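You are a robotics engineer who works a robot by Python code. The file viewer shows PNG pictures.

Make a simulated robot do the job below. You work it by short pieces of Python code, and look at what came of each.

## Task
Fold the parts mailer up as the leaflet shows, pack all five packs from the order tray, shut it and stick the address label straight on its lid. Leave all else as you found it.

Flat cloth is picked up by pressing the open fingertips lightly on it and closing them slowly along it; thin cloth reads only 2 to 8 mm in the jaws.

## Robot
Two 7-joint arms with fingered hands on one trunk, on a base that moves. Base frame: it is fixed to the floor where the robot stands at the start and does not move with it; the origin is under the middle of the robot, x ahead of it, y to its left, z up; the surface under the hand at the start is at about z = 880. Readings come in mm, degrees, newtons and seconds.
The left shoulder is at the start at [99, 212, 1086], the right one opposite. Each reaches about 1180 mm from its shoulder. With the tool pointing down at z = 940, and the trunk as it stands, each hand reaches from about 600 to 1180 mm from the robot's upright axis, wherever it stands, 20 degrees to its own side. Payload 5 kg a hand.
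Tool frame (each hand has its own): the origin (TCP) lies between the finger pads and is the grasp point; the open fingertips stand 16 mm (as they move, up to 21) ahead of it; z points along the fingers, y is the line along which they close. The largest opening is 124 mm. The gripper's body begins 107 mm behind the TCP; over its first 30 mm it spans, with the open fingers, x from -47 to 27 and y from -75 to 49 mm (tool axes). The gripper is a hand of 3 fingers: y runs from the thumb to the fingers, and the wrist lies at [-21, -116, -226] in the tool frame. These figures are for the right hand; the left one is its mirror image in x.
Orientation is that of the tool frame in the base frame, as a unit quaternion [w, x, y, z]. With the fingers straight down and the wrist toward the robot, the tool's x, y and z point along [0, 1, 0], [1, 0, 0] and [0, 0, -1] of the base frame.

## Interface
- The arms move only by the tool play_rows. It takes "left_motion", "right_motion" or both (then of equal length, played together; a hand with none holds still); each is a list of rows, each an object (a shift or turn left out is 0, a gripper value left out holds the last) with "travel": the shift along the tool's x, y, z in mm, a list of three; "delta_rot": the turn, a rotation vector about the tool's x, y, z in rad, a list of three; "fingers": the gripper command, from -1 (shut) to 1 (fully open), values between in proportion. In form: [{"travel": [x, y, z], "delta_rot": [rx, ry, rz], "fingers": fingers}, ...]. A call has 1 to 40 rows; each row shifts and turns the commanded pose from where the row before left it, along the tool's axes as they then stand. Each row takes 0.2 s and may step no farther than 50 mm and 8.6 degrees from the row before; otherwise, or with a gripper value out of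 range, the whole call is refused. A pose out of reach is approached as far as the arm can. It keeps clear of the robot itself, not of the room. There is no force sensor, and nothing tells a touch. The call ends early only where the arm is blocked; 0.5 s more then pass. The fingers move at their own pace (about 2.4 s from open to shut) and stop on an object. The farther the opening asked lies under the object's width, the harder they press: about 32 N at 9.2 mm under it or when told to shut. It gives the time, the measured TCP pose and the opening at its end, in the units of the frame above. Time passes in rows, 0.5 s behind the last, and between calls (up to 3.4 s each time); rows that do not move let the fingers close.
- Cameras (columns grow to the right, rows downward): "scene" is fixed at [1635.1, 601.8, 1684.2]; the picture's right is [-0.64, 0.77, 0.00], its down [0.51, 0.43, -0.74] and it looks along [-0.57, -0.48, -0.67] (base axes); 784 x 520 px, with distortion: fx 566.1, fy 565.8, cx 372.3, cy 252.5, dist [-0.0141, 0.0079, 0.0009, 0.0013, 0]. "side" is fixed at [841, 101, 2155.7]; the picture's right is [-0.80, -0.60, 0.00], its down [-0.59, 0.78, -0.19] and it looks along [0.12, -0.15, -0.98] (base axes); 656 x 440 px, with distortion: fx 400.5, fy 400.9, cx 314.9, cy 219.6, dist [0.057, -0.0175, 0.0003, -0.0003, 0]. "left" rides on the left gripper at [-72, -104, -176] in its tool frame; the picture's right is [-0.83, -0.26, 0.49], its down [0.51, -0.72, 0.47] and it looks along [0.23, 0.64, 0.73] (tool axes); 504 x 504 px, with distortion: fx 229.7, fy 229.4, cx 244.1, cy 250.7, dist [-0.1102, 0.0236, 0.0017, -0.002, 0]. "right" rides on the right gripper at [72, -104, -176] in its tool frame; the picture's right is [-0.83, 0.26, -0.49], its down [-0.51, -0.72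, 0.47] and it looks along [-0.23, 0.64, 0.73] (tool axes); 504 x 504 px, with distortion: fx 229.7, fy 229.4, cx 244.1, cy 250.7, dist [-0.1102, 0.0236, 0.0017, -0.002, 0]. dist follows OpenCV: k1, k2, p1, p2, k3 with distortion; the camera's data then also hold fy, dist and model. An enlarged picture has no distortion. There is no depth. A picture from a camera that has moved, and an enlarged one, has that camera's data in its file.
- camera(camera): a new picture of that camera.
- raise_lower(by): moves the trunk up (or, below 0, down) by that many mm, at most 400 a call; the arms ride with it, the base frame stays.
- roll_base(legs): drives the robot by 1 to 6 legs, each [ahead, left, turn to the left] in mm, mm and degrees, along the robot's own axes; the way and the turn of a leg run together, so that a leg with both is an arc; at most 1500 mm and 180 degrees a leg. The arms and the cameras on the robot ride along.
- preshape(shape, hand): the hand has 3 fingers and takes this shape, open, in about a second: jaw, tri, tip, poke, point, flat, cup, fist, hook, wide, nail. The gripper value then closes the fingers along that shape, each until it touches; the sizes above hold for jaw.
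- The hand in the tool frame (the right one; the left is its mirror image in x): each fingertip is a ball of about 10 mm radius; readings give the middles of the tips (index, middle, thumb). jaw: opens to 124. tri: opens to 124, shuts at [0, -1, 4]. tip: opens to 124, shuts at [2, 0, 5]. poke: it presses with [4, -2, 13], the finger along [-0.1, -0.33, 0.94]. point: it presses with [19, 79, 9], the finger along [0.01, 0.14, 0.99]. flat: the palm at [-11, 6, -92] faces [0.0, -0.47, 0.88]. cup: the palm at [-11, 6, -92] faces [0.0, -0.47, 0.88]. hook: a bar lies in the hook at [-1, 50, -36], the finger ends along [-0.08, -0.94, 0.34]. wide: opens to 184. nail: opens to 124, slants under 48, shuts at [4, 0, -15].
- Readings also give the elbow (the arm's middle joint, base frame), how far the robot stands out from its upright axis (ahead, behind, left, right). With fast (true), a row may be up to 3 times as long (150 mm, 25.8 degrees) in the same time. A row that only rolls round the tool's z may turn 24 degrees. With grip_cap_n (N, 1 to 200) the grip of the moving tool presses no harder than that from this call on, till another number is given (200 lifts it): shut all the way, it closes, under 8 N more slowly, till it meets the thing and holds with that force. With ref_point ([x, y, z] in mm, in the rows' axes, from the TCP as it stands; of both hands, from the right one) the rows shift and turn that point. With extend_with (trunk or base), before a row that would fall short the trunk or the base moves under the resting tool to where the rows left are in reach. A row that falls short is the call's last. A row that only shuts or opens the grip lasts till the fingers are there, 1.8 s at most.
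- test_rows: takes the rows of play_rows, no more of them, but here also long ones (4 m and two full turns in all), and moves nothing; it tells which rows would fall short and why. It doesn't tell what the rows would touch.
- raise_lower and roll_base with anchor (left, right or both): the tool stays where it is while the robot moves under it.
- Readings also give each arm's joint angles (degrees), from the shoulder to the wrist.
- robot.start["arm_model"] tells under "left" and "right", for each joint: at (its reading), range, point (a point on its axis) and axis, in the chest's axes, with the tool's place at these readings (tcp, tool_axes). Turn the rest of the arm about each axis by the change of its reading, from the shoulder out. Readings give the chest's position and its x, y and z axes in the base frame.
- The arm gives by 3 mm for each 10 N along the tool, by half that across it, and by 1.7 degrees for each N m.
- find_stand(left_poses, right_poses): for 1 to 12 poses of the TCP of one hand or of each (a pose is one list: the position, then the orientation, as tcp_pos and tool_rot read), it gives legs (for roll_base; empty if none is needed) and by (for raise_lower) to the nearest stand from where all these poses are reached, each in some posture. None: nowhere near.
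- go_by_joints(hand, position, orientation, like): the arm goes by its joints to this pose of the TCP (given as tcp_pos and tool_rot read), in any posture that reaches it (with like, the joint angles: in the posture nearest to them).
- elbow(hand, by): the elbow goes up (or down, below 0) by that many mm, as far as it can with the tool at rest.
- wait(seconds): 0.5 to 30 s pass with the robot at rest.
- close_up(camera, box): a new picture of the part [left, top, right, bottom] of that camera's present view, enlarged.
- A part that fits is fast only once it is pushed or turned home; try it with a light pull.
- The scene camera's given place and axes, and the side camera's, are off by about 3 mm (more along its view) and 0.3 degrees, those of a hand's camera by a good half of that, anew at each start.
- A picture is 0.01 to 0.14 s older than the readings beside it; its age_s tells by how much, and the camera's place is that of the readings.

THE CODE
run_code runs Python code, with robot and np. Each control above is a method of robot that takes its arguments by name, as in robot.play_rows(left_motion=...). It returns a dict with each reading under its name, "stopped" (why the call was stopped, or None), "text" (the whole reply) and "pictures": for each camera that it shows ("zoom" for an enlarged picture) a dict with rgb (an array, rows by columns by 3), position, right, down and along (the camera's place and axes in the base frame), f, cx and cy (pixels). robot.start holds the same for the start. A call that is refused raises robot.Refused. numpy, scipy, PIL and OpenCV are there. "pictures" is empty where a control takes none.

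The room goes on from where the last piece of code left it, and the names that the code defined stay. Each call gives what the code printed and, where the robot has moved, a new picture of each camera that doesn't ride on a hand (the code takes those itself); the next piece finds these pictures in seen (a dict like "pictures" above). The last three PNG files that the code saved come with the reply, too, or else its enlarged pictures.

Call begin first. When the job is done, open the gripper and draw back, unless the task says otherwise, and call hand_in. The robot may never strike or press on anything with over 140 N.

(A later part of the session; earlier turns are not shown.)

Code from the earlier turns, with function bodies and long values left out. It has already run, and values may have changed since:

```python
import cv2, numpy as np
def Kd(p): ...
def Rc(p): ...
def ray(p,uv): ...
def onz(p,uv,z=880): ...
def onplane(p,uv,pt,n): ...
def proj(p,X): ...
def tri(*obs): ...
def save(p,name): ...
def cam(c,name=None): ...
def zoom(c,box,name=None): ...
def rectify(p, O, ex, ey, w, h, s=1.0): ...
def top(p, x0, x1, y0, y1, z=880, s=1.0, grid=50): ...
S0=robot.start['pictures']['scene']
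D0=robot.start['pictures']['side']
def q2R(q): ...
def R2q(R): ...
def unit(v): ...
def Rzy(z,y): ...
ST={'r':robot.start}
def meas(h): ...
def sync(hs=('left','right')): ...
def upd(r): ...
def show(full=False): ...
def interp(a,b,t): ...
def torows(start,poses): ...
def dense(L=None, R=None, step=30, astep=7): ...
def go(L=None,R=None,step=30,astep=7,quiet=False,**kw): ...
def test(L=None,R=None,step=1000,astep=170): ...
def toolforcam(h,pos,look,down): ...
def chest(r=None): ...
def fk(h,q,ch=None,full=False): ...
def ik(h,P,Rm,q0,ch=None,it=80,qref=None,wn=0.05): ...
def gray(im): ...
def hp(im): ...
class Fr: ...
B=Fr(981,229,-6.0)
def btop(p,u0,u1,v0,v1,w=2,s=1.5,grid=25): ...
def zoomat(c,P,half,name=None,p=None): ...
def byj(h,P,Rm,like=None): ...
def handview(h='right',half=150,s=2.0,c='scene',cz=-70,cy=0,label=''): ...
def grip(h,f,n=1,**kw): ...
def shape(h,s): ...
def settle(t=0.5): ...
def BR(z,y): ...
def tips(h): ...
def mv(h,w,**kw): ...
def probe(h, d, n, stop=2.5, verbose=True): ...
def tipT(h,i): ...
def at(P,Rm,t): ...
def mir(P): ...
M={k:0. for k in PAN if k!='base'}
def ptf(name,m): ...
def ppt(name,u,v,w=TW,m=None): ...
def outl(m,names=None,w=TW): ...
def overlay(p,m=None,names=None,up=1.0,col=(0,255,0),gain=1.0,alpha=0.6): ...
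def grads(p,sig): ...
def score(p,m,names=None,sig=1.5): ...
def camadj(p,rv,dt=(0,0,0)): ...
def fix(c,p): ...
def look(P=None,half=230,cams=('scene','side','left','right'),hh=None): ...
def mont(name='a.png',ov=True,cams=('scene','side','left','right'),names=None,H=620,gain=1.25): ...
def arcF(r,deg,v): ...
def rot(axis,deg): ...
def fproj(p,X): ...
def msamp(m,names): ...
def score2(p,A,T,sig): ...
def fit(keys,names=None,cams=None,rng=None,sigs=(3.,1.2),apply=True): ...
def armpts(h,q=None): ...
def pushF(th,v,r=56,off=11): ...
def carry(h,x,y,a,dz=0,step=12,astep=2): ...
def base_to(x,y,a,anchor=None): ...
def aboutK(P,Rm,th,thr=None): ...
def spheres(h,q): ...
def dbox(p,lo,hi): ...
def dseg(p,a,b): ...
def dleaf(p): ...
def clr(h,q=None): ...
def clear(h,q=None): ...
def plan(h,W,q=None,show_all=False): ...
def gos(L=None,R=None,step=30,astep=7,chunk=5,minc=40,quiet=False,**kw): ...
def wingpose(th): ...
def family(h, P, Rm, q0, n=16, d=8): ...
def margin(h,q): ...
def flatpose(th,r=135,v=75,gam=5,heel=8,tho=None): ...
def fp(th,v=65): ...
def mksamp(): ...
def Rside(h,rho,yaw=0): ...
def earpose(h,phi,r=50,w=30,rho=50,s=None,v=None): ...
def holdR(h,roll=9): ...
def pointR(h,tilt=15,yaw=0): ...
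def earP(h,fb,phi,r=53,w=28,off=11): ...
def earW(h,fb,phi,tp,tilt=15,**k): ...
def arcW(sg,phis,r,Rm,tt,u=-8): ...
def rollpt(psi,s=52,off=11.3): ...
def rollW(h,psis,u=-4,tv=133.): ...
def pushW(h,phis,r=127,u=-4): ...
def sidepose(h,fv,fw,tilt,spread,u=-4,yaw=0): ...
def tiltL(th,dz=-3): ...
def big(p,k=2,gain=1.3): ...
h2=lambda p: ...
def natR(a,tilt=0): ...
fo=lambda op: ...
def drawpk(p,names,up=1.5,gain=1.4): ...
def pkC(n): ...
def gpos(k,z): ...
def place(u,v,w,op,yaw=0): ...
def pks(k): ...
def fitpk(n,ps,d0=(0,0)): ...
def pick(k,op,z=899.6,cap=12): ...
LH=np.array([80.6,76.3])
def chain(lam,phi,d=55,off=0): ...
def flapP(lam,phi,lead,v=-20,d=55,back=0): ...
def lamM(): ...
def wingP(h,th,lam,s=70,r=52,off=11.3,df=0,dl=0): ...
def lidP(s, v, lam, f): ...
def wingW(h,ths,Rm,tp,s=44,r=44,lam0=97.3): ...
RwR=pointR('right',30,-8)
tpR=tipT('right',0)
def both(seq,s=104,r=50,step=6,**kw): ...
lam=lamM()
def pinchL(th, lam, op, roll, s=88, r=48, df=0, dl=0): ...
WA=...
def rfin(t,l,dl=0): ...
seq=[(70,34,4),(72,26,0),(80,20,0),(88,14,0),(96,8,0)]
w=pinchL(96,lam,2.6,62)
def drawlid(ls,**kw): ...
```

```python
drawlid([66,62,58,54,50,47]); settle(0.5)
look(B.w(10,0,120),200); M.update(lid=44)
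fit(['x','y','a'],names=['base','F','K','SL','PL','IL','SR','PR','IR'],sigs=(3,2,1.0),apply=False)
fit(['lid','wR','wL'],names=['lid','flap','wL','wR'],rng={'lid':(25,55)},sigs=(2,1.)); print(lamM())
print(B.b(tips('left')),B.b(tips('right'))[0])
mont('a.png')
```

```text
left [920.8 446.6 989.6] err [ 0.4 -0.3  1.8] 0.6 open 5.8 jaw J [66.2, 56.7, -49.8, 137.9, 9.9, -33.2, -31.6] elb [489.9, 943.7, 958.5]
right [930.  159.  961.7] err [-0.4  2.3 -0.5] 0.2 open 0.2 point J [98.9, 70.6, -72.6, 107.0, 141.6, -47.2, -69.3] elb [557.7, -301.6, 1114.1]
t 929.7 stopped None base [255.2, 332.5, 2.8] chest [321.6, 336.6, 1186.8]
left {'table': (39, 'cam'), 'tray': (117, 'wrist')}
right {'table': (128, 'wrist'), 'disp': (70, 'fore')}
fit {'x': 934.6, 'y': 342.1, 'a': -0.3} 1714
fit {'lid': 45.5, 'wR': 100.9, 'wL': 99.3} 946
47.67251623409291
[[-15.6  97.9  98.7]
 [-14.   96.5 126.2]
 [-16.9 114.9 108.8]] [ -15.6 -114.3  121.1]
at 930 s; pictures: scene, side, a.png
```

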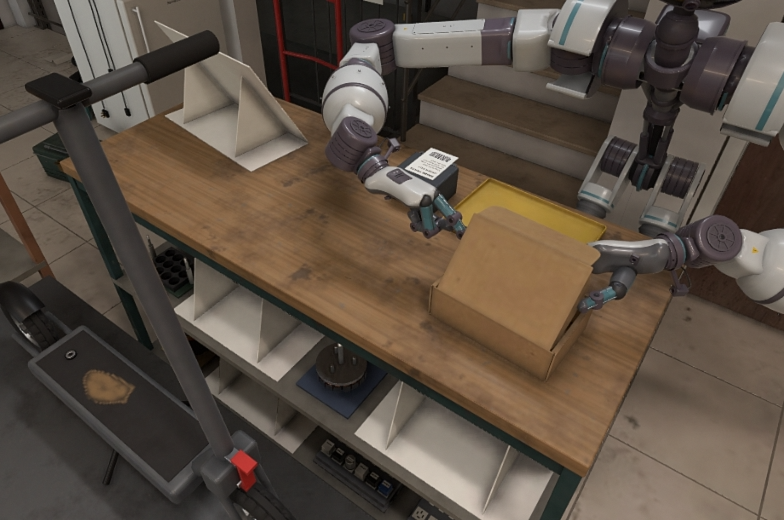

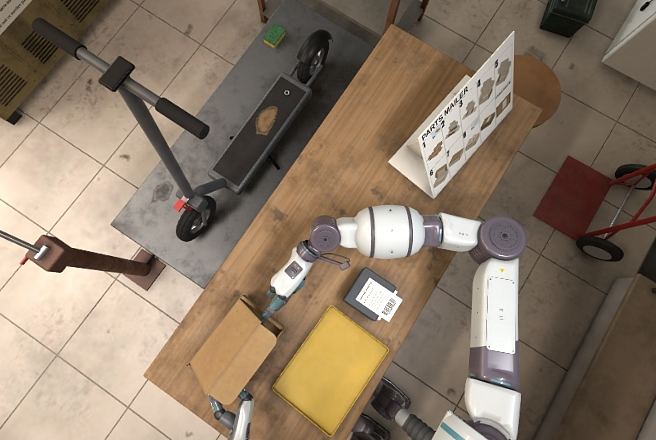

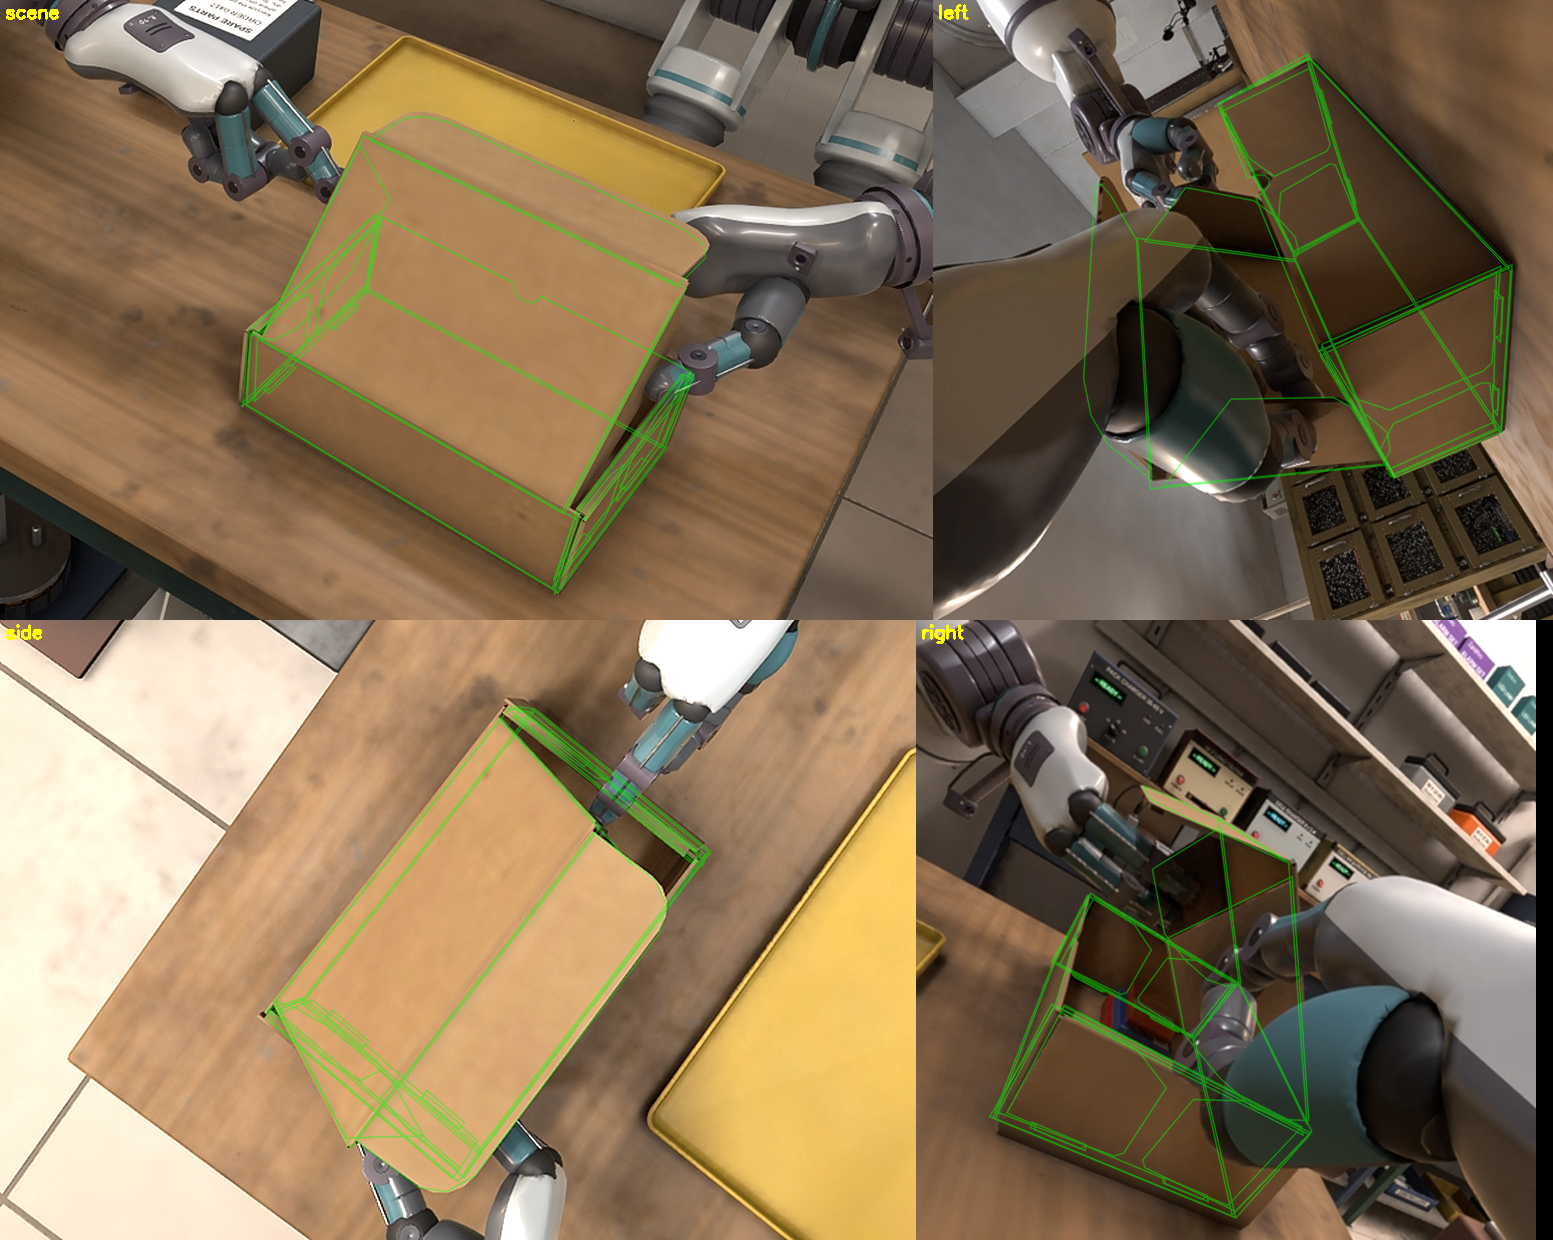

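```python
lam=47.
gos(L=[pinchL(90,47,2.6,81)[:2]],R=[rfin(88,49.5)],step=3,quiet=True)
gos(R=[rfin(90,49.5,dl=35),at(B.w(-20,-190,200),pointR('right',22,-15),tpR)],step=15,quiet=True)
shape('right','jaw'); grip('right',fo(50))
look(B.w(10,0,120),220); M.update(wL=90,wR=90)
fit(['x','y','a'],sigs=(3,2,1.0))
fit(['lid','flap'],names=['lid','flap','wL','wR'],rng={'lid':(35,55)},sigs=(2,1.)); print(lamM())
def closeP(lam,phi,s=128,d=39,v=0,offF=11.3,offT=11.3):
    l=np.radians(lam); Fp=LH+s*np.array([-np.cos(l),np.sin(l)])+offF*np.array([np.sin(l),np.cos(l)])
    Tp=chain(lam,phi,d,offT); dv=Fp-Tp; sp=np.linalg.norm(dv); tilt=np.degrees(np.arctan2(dv[1],dv[0]))
    Rm=natR(M['a'],tilt); mid=(Fp+Tp)/2
    return at(B.w(mid[0],v,mid[1]),Rm,[0,0,4.2])+(fo(sp-20),)
CP=[(47,58.6),(44,66),(41,74),(38,82),(35,90),(33,97),(31,103),(27,103),(23,103),(20,102)]
for c in CP:
    w=closeP(*c); print(c,B.b(w[0]),round((w[2]+1)*62,1),round(np.degrees(np.arcsin(w[1][2,1])),1),chain(c[0],c[1],66))
w0=closeP(*CP[0])
WR=[(B.w(-40,-170,250),natR(M['a']+45,5)),(w0[0]+[0,0,60],w0[1],w0[2]),(w0[0]+[0,0,14],w0[1])]
plan('right',WR); plan('right',WR+[closeP(*c) for c in CP])
gos(R=WR,step=25,astep=7)
look(B.w(0,0,140),200)
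mont('a.png')
```

```text
fit {'x': 938.4, 'y': 345.0, 'a': 0.9} 2953
fit {'lid': 45.5, 'flap': 58.5} 964
47.68928045216006
(47, 58.6) [-29.4  -0.  187.4] 44.4 -10.1 [-86.  172.4]
(44, 66) [-35.3  -0.  178.9] 43.8 -2.4 [-88.1 155.4]
(41, 74) [-40.3  -0.  169.9] 42.8 5.7 [-87.6 138.4]
(38, 82) [-44.2   0.  160.8] 41.6 13.7 [-84.7 122.5]
(35, 90) [-47.2   0.  151.7] 40.0 21.9 [-79.7 108. ]
(33, 97) [-48.3   0.  145.3] 38.5 28.4 [-73.7  98.4]
(31, 103) [-49.2  -0.  139.3] 37.0 34.4 [-67.9  90.5]
(27, 103) [-53.3  -0.  130.1] 37.0 38.4 [-68.6  80.1]
(23, 103) [-56.7   0.  120.6] 37.0 42.4 [-68.5  69.7]
(20, 102) [-59.1  -0.  113.5] 37.3 44.7 [-69.1  62.1]
plan right err 0.0 endq [131.6  36.8 -83.4 117.2  76.5 -93.9  81.2] elbow [ 760.7 -109.9 1258.1] {}
plan right err 0.0 endq [ 123.7   33.3 -111.6  142.8   -0.8 -110.1  108. ] elbow [ 781.   -84.9 1186.4] {'table': (123, 'j6'), 'disp': (97, 'fore'), 'tray': (92, 'j6')}
left [923.4 454.3 987.2] err [ 2.2  1.5 -1.3] 0.4 open 4.1 jaw J [66.3, 57.9, -50.4, 137.3, 9.4, -31.8, -30.5] elb [485.5, 949.5, 965.8]
right [ 909.9  345.2 1081.1] err [ 0.9  0.7 -0.3] 0.2 open 43.8 jaw J [133.3, 36.9, -85.4, 116.9, 77.2, -92.3, 81.3] elb [757.8, -109.6, 1270.5]
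t 942.6 stopped None base [255.2, 332.5, 2.8] chest [321.6, 337.7, 1191.1]
right {}
at 943 s; pictures: scene, side, a.png
```

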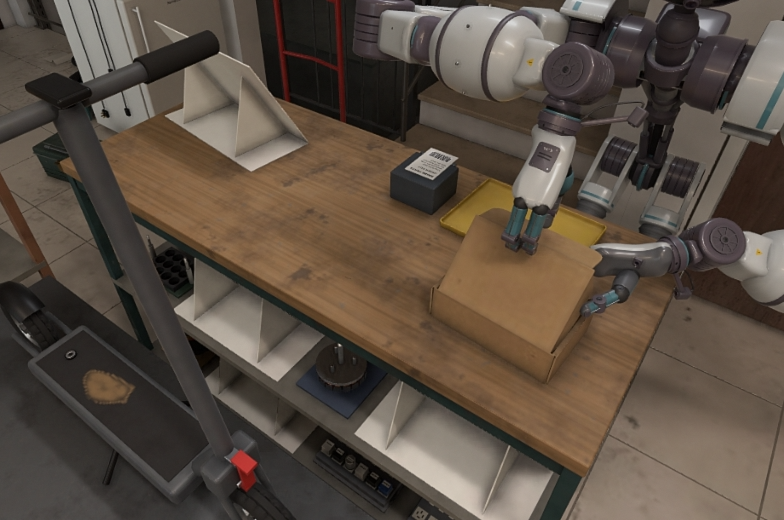

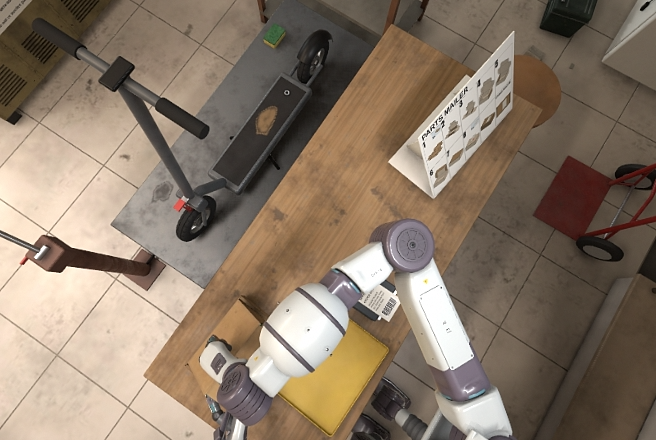

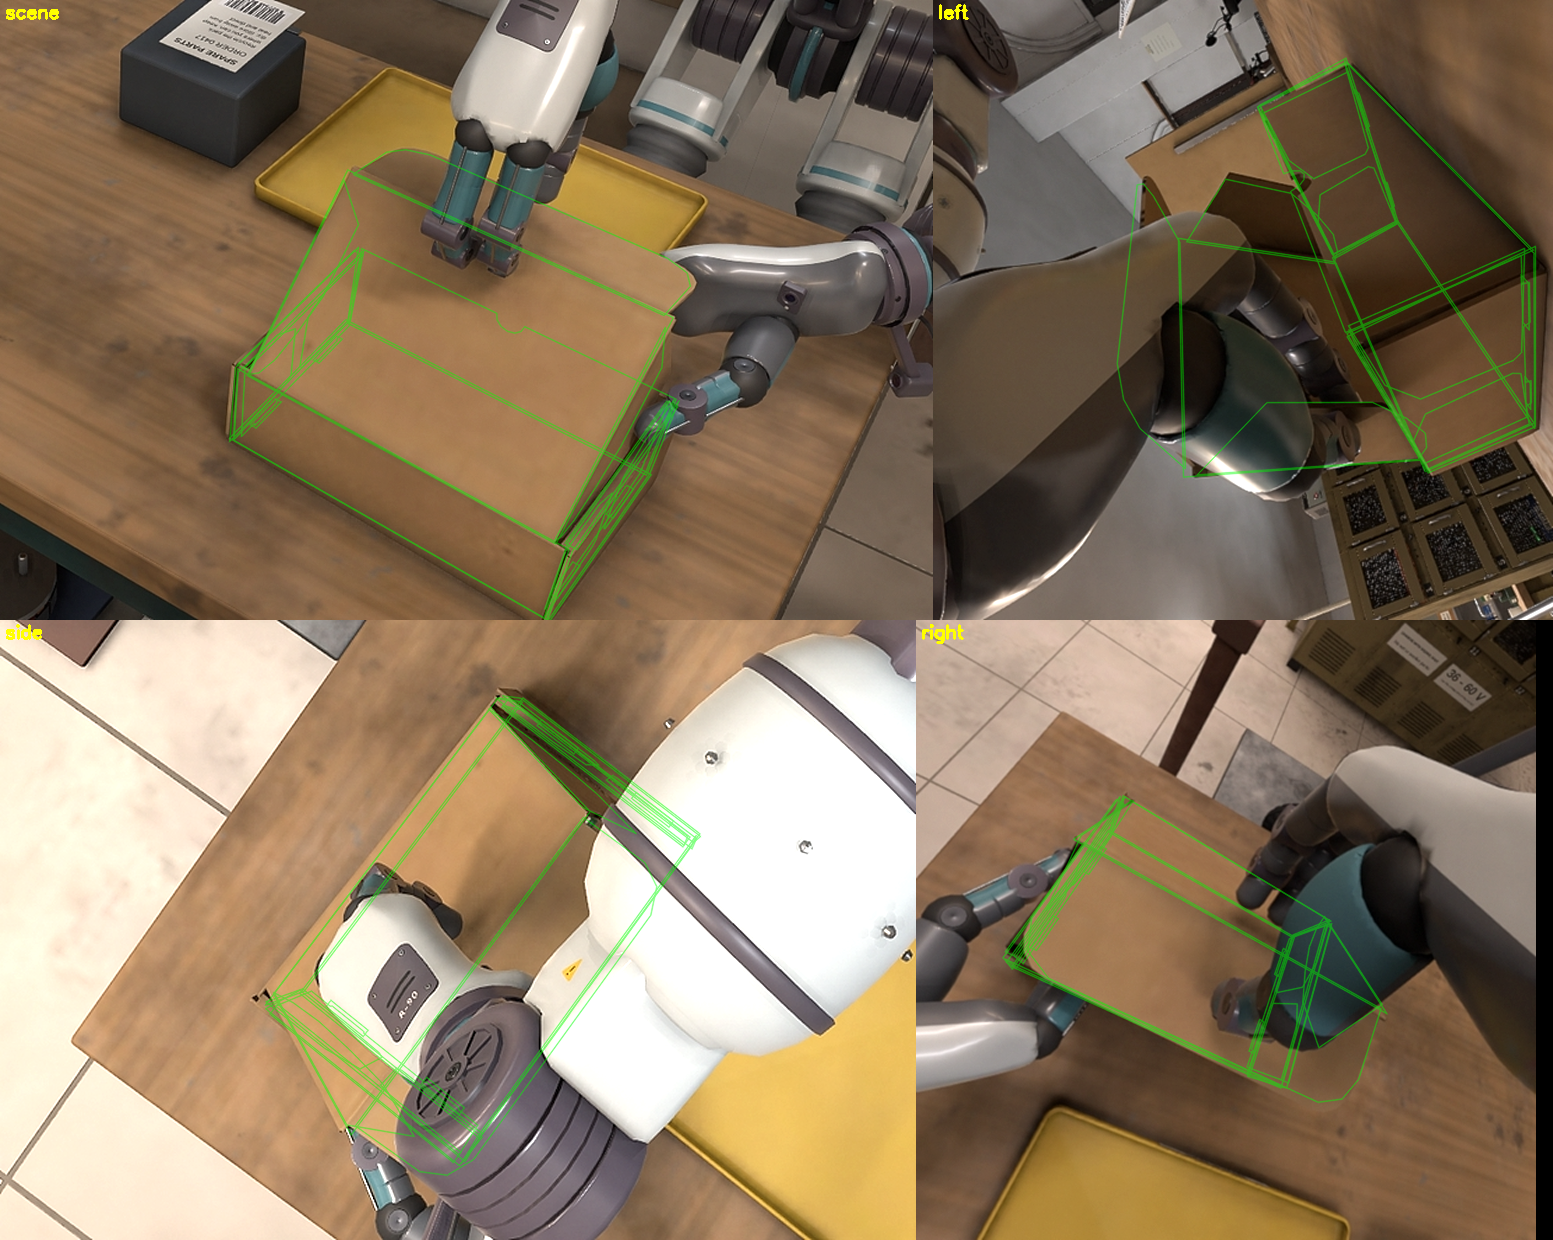

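```python
look(B.w(0,0,90),230)
mont('a.png',ov=False)
mont('b.png',ov=True)
```

```text
at 943 s; pictures: a.png, b.png
```

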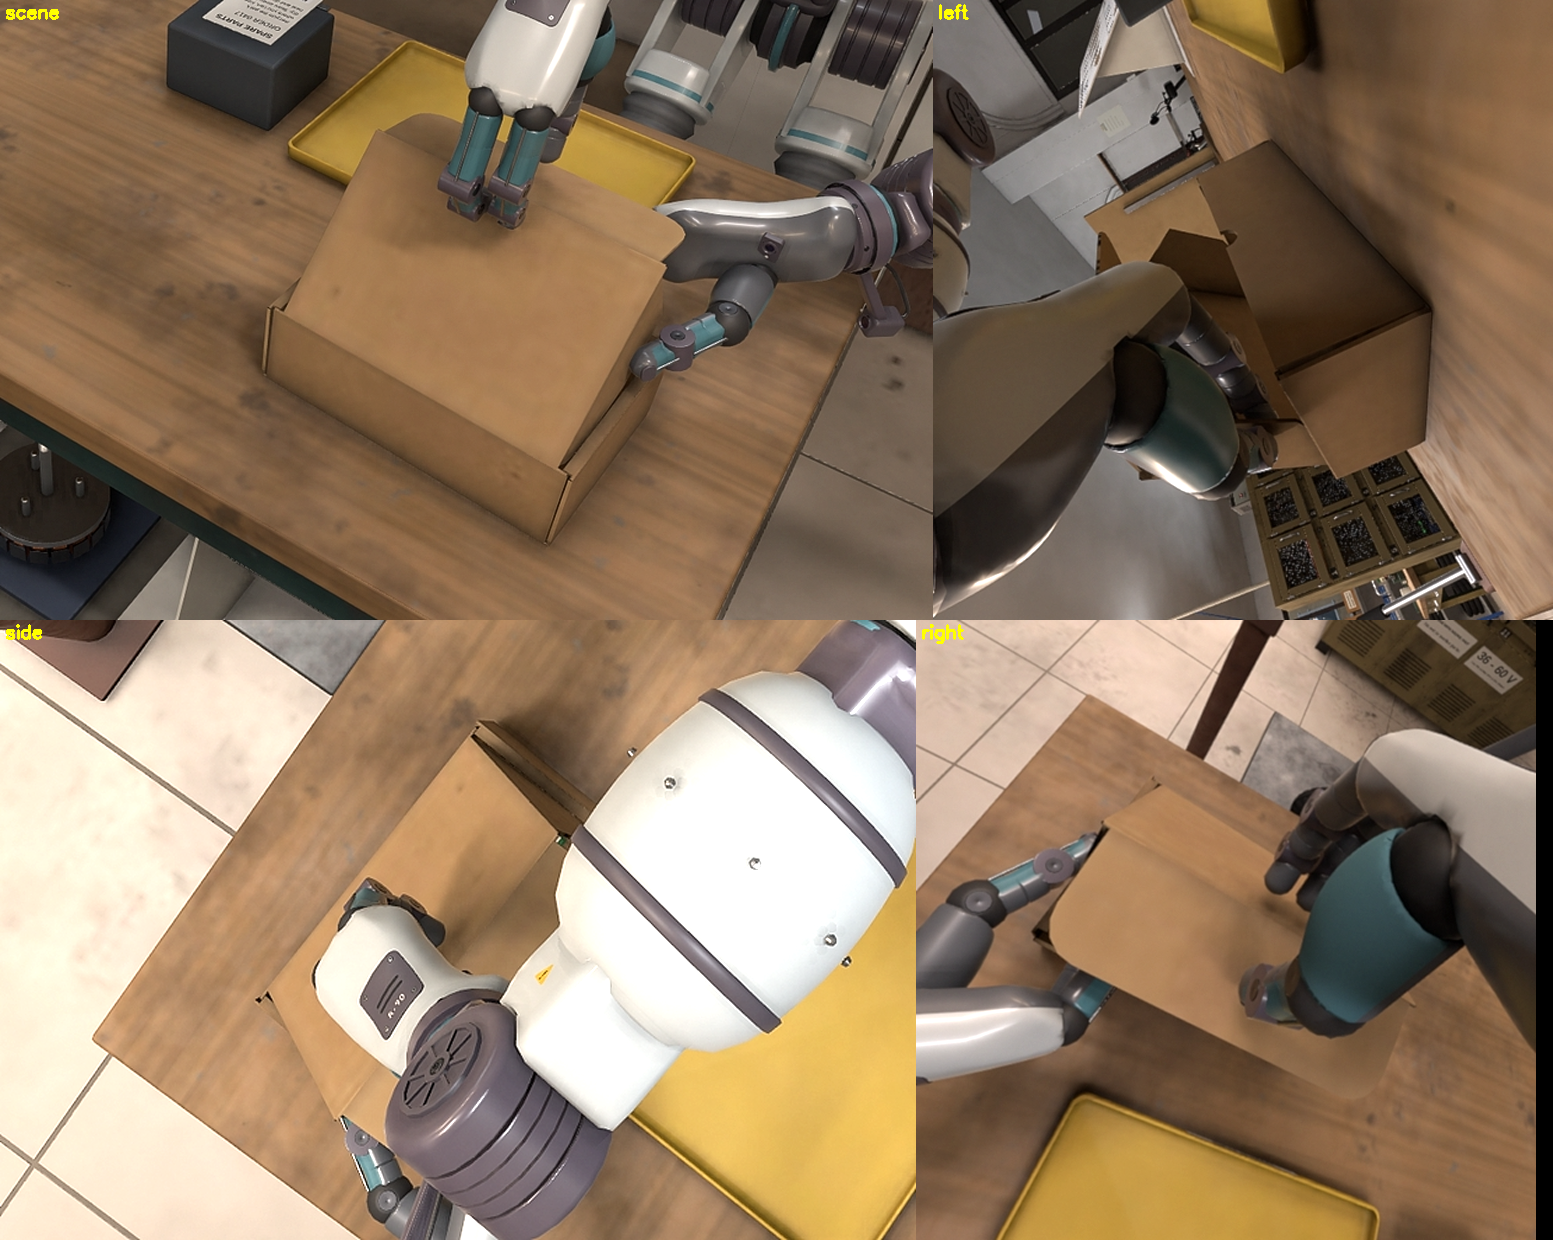

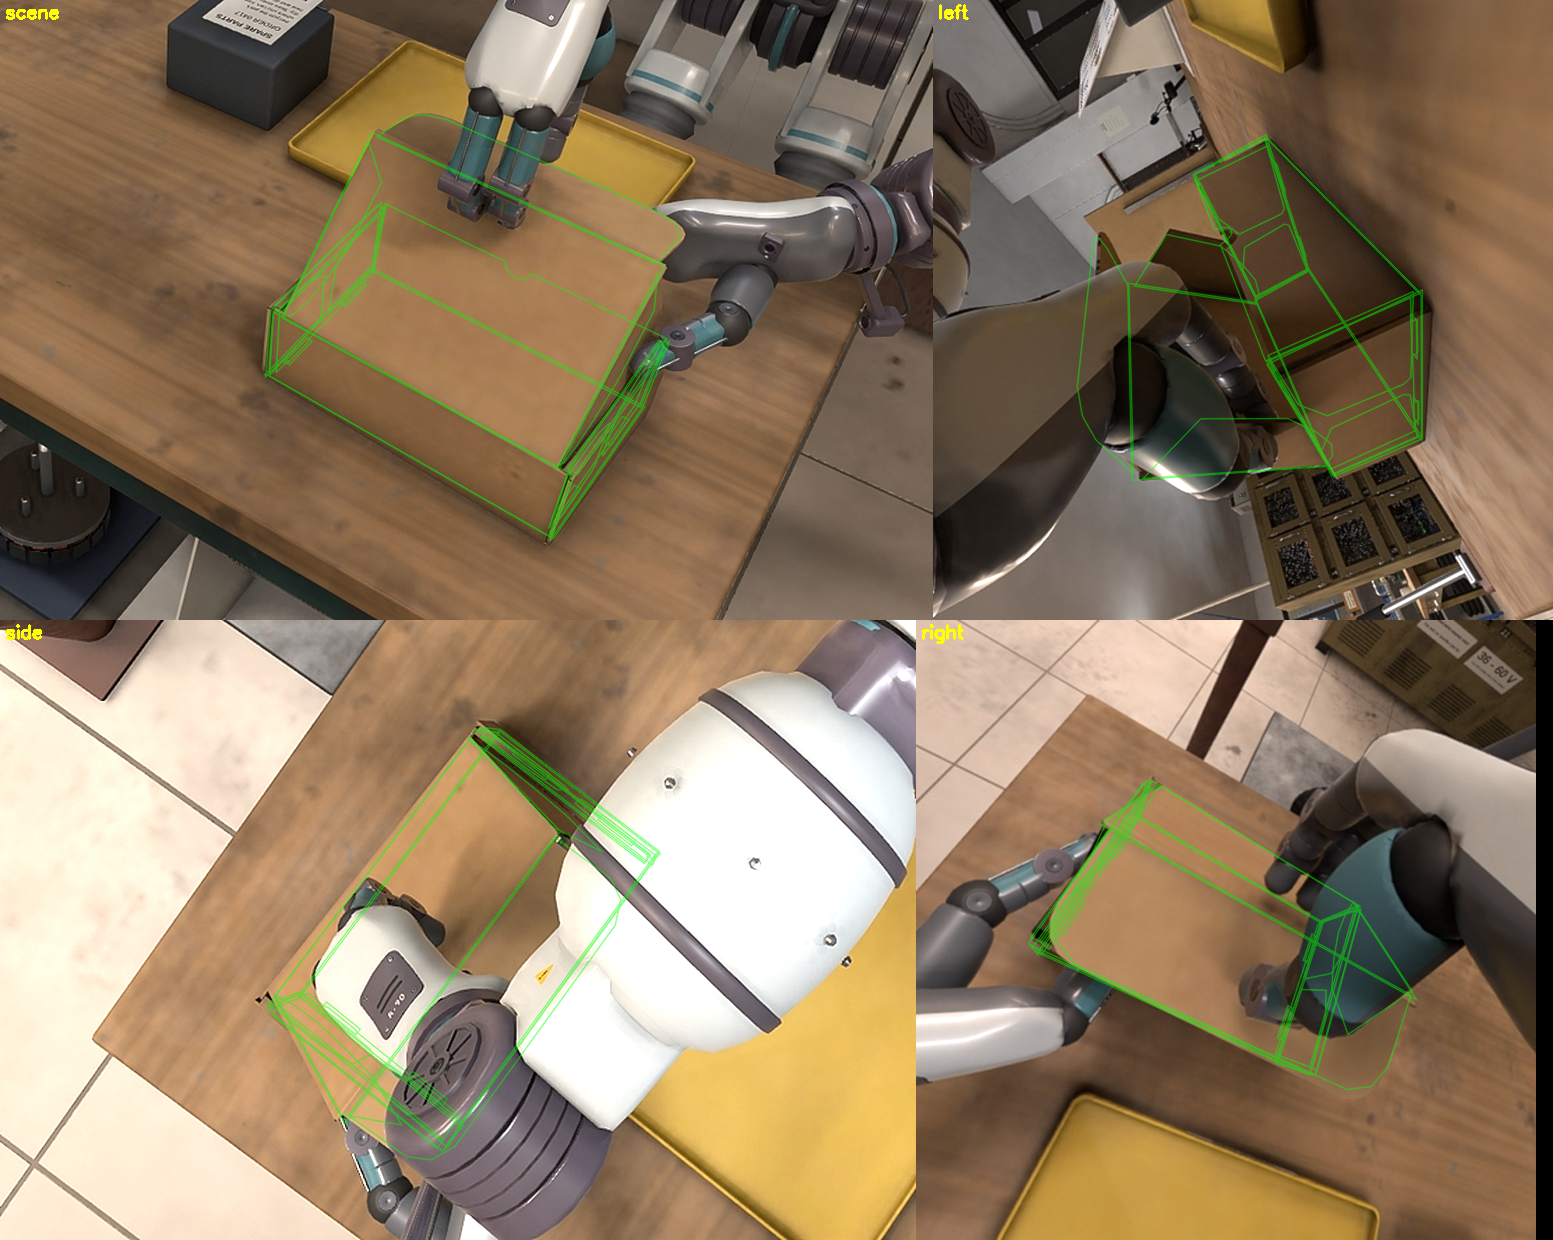

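```python
print(CP, LH, lamM())
print(B.b(meas('left')[0]),B.b(meas('right')[0]))
print([B.b(t) for t in tips('left')],[B.b(t) for t in tips('right')])
```

```text
[(47, 58.6), (44, 66), (41, 74), (38, 82), (35, 90), (33, 97), (31, 103), (27, 103), (23, 103), (20, 102)] [80.6 76.3] 47.68928045216006
[-13.3 109.6 107.2] [-28.5   0.7 201.1]
[array([-11.8, 101.4,  98.2]), array([ -8.3,  99.9, 122. ]), array([-11.4, 118.5, 106.4])] [array([  1.2,   8.9, 190.9]), array([  1.5, -14.4, 190.1]), array([-61.8,   1.3, 202.9])]
at 943 s; pictures: none, as the robot has not moved
```

```python
base_to(165,332.5,2.8,anchor='both')
look(B.w(0,0,90),230)
fit(['x','y','a','lid','flap','K'],cams=['scene','side','right'])
print(lamM())
mont('b.png',ov=True)
W=[closeP(l,p) for l,p in CP]
plan('right',W)
print([B.b(t) for t in tips('left')],[B.b(t) for t in tips('right')])
```

```text
left [924.3 451.8 989.1] err [0. 0. 0.] 0.0 open 4.1 jaw J [75.6, 53.4, -55.3, 125.3, 16.6, -26.9, -35.2] elb [449.9, 926.5, 976.2]
right [ 912.7  342.6 1080. ] err [0. 0. 0.] 0.0 open 43.8 jaw J [132.2, 33.8, -86.7, 103.5, 75.5, -88.5, 71.5] elb [681.1, -89.7, 1260.1]
t 945.2 stopped None base [168.6, 334.2, 3.1] chest [231.7, 336.4, 1192.5]
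fit {'x': 938.9, 'y': 344.8, 'a': -0.9, 'lid': 45.0, 'flap': 59.8, 'K': 87.7} 2186
47.25041660315638
plan right err 0.0 endq [ 123.7   34.7 -108.9  131.7    0.7  -99.2  106.1] elbow [ 684.3  -97.1 1188.3] {'table': (123, 'j6'), 'disp': (98, 'fore'), 'tray': (92, 'j6')}
[array([-14.5,  98.6, 100.1]), array([-10.9,  97.2, 123.9]), array([-14.6, 115.8, 108.3])] [array([  3.3,   6.4, 189.8]), array([  4.2, -16.9, 189. ]), array([-59.5,  -2.9, 201.8])]
at 945 s; pictures: scene, side, b.png
```

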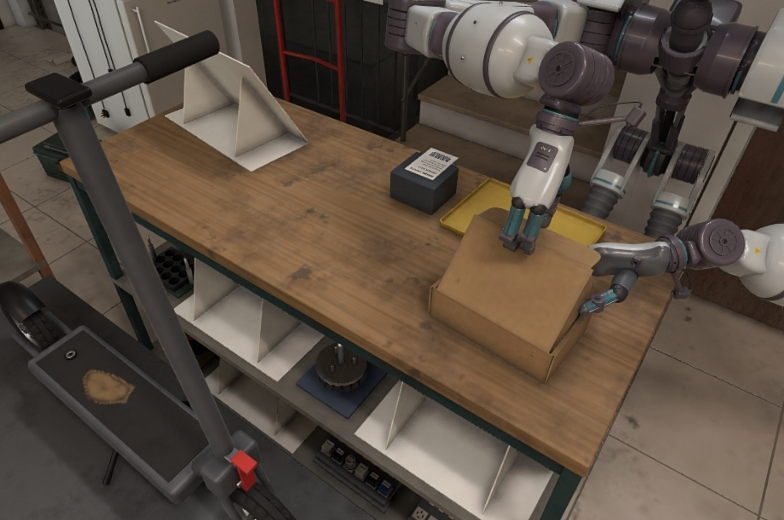

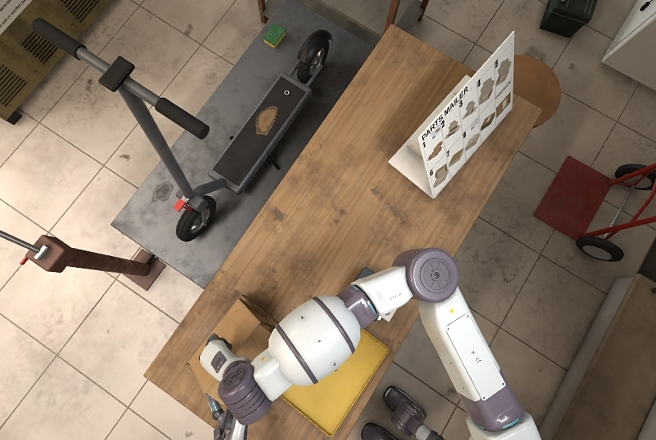

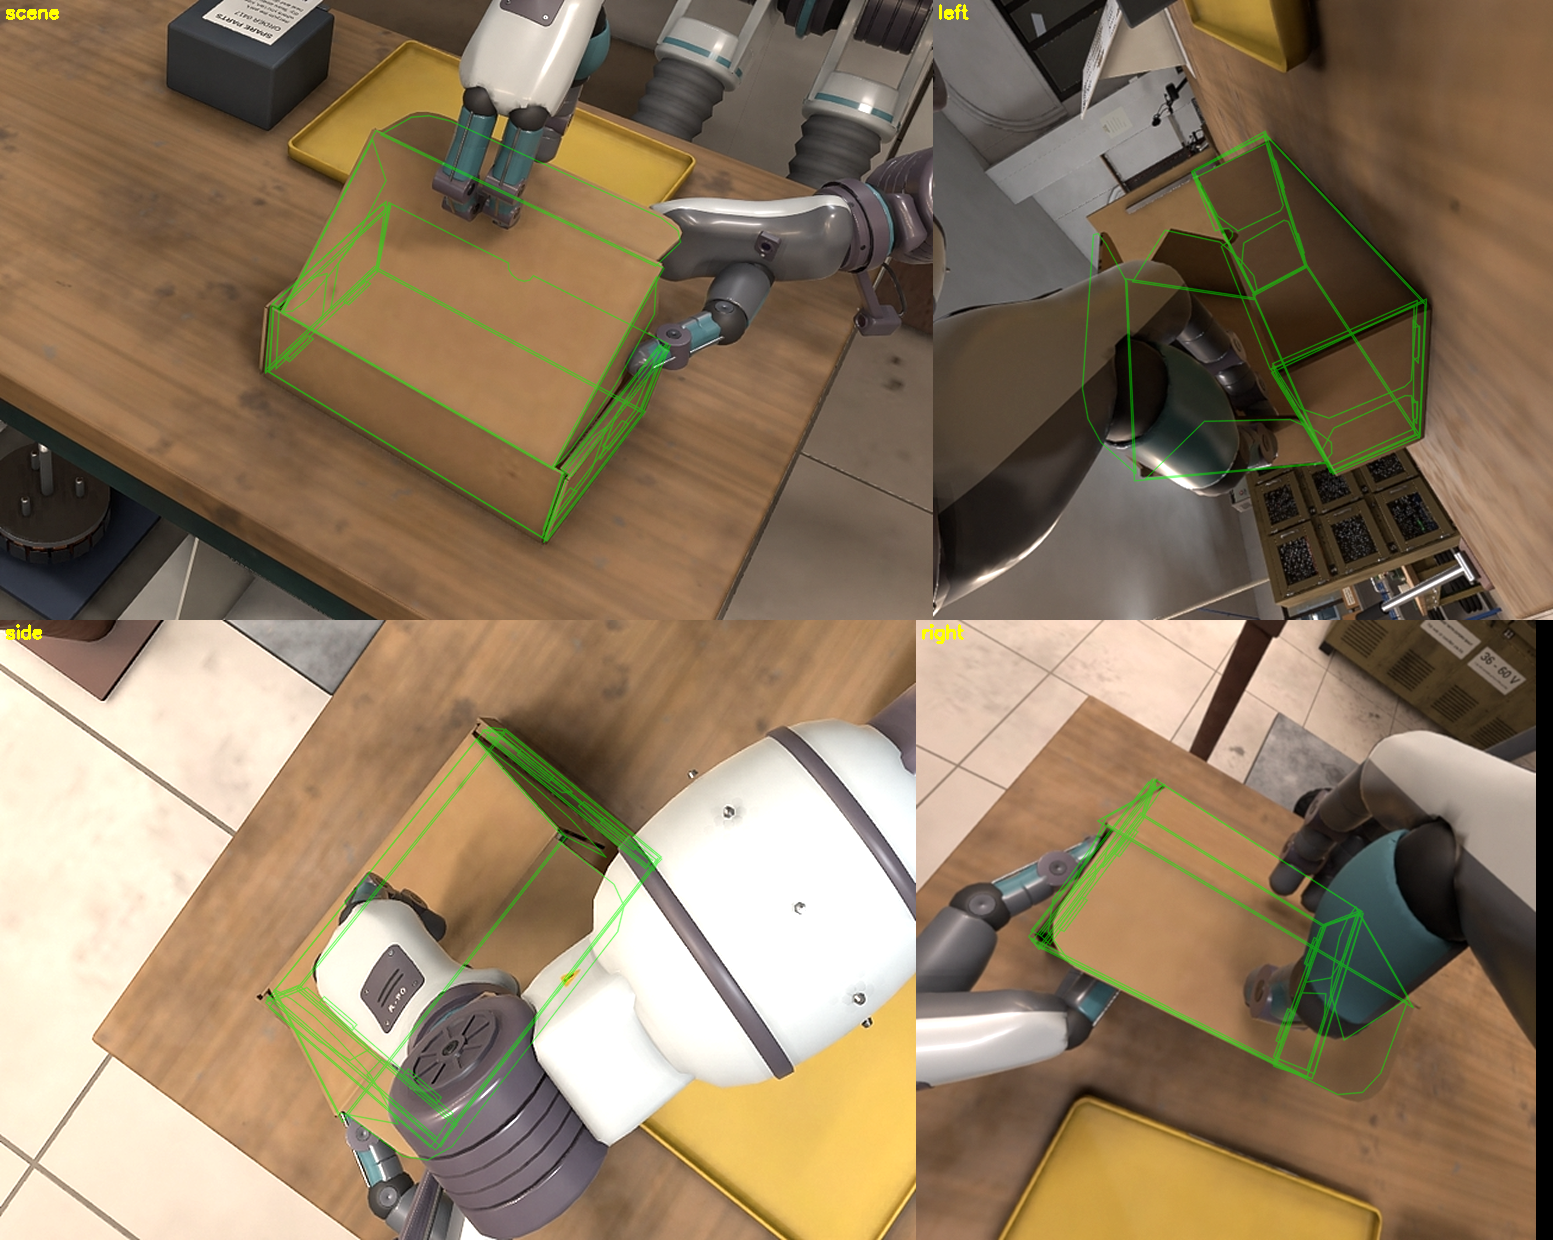

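```python
M['a']=0.7;B.set(M['x'],M['y'],M['a'])
ims=[];Z={}
for c in('scene','side'):
    row=[]
    for v in(-118,118):
        p=fix(c,zoomat(c,B.w(80,v,60),75 if c=='scene' else 110,p=S0 if c=='scene' else D0));Z[c,v]=p
        row.append(overlay(p,up=520/p['rgb'].shape[0],gain=1.3,alpha=0.3)[:,:770])
    ims.append(np.hstack(row))
save(np.vstack(ims),'a.png');print([p['rgb'].shape for p in Z.values()])
```

```text
Traceback (most recent call last):
  File "code150", line 9, in <module>
    save(np.vstack(ims),'a.png');print([p['rgb'].shape for p in Z.values()])
         ~~~~~~~~~^^^^^
ValueError: all the input array dimensions except for the concatenation axis must match exactly, but along dimension 1, the array at index 0 has size 1540 and the array at index 1 has size 1536
at 945 s; pictures: 1564_zoom.png, 1565_zoom.png, 1566_zoom.png
```

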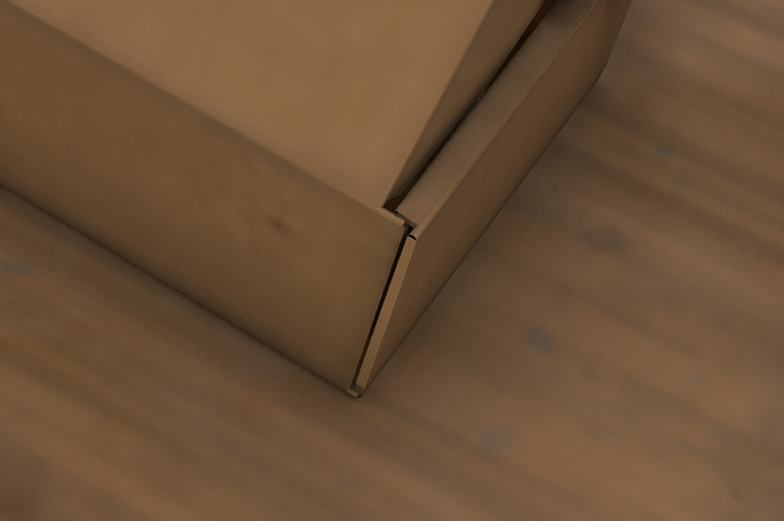

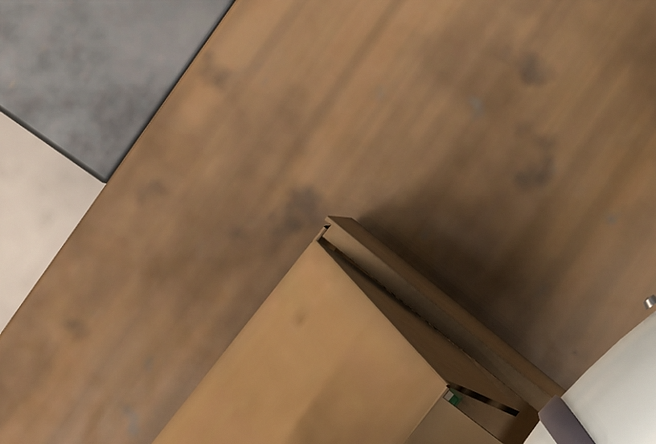

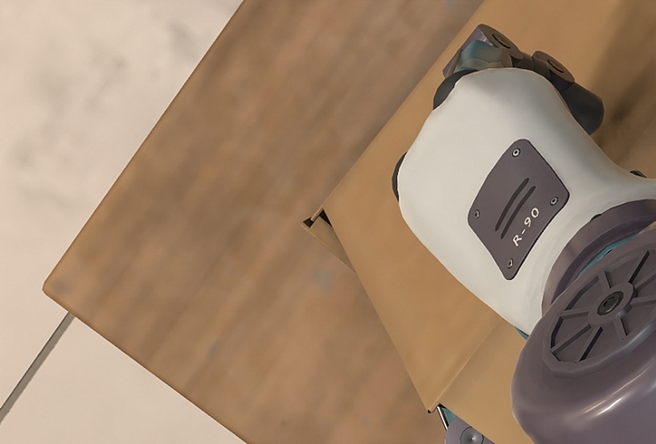

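```python
save(Z['scene',-118],'a.png')
X,e=tri((Z['scene',118],(416,235)),(Z['side',118],(301,224)));print(X,B.b(X),e)
print('hinge L',B.b(tri((Z['scene',118],(382,208)),(Z['side',118],(322,207)))[0]))
print('bottom',B.b(onz(Z['scene',118],(357,398),881)))
print('side R top',B.b(onz(Z['side',-118],(327,216),X[2])),'bottom',B.b(onz(Z['side',-118],(351,218),881)))
print('lid fold corners', B.b(onz(Z['side',118],(429,411),1066)),B.b(onz(Z['side',-118],(448,386),1066)))
```

```text
[1024.6  464.8  960.9] [ 87.1 118.9  80.9] [1.2, 1.2]
hinge L [ 84.4 107.9  80.7]
bottom [ 82.1 118.3   1. ]
side R top [  82.5 -124.6   80.9] bottom [  84.4 -123.2    1. ]
lid fold corners [-15.  109.9 186. ] [ -19.8 -109.9  186. ]
at 945 s; pictures: a.png
```

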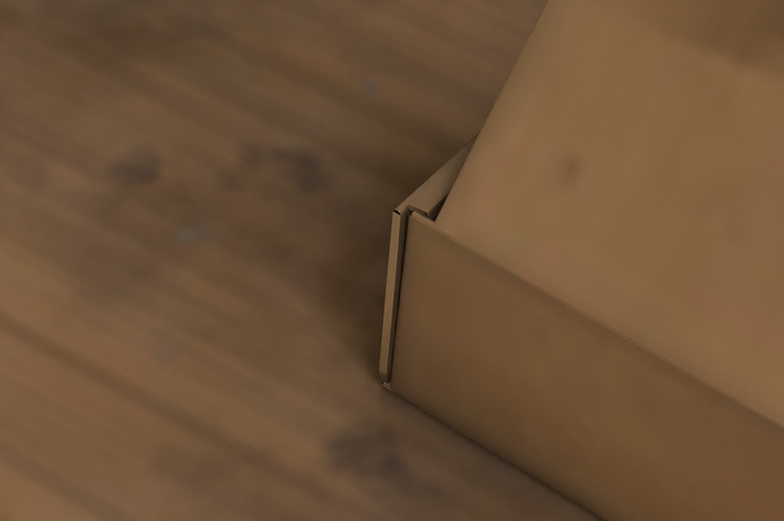

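```python
M.update(x=939.5,y=343.5,a=-0.3);B.set(M['x'],M['y'],M['a'])
go(R=[closeP(47,58.6)],step=5)
print([B.b(t) for t in tips('right')])
grip('left',fo(26));settle(0.5)
print([B.b(t) for t in tips('left')])
look(B.w(0,0,90),230)
mont('a.png',ov=False)
```

```text
left [924.2 451.9 989.1] err [-0.1  0.1  0. ] 0.0 open 4.1 jaw J [75.7, 53.4, -55.4, 125.2, 16.7, -26.9, -35.2] elb [449.9, 926.5, 976.2]
right [ 910.7  345.1 1069. ] err [0.6 1.4 1.6] 0.2 open 43.8 jaw J [131.4, 33.8, -87.1, 104.4, 74.4, -88.6, 73.6] elb [683.2, -88.7, 1256.0]
t 946.1 stopped None base [168.5, 334.2, 3.1] chest [231.5, 336.3, 1192.5]
[array([  1. ,   9.5, 178.8]), array([  1.1, -13.8, 178. ]), array([-62.1,   2.3, 190.8])]
[array([-11.7,  85.3, 100.8]), array([ -8.5,  86.6, 123. ]), array([-11.5, 132.4, 108.8])]
at 948 s; pictures: scene, side, a.png
```

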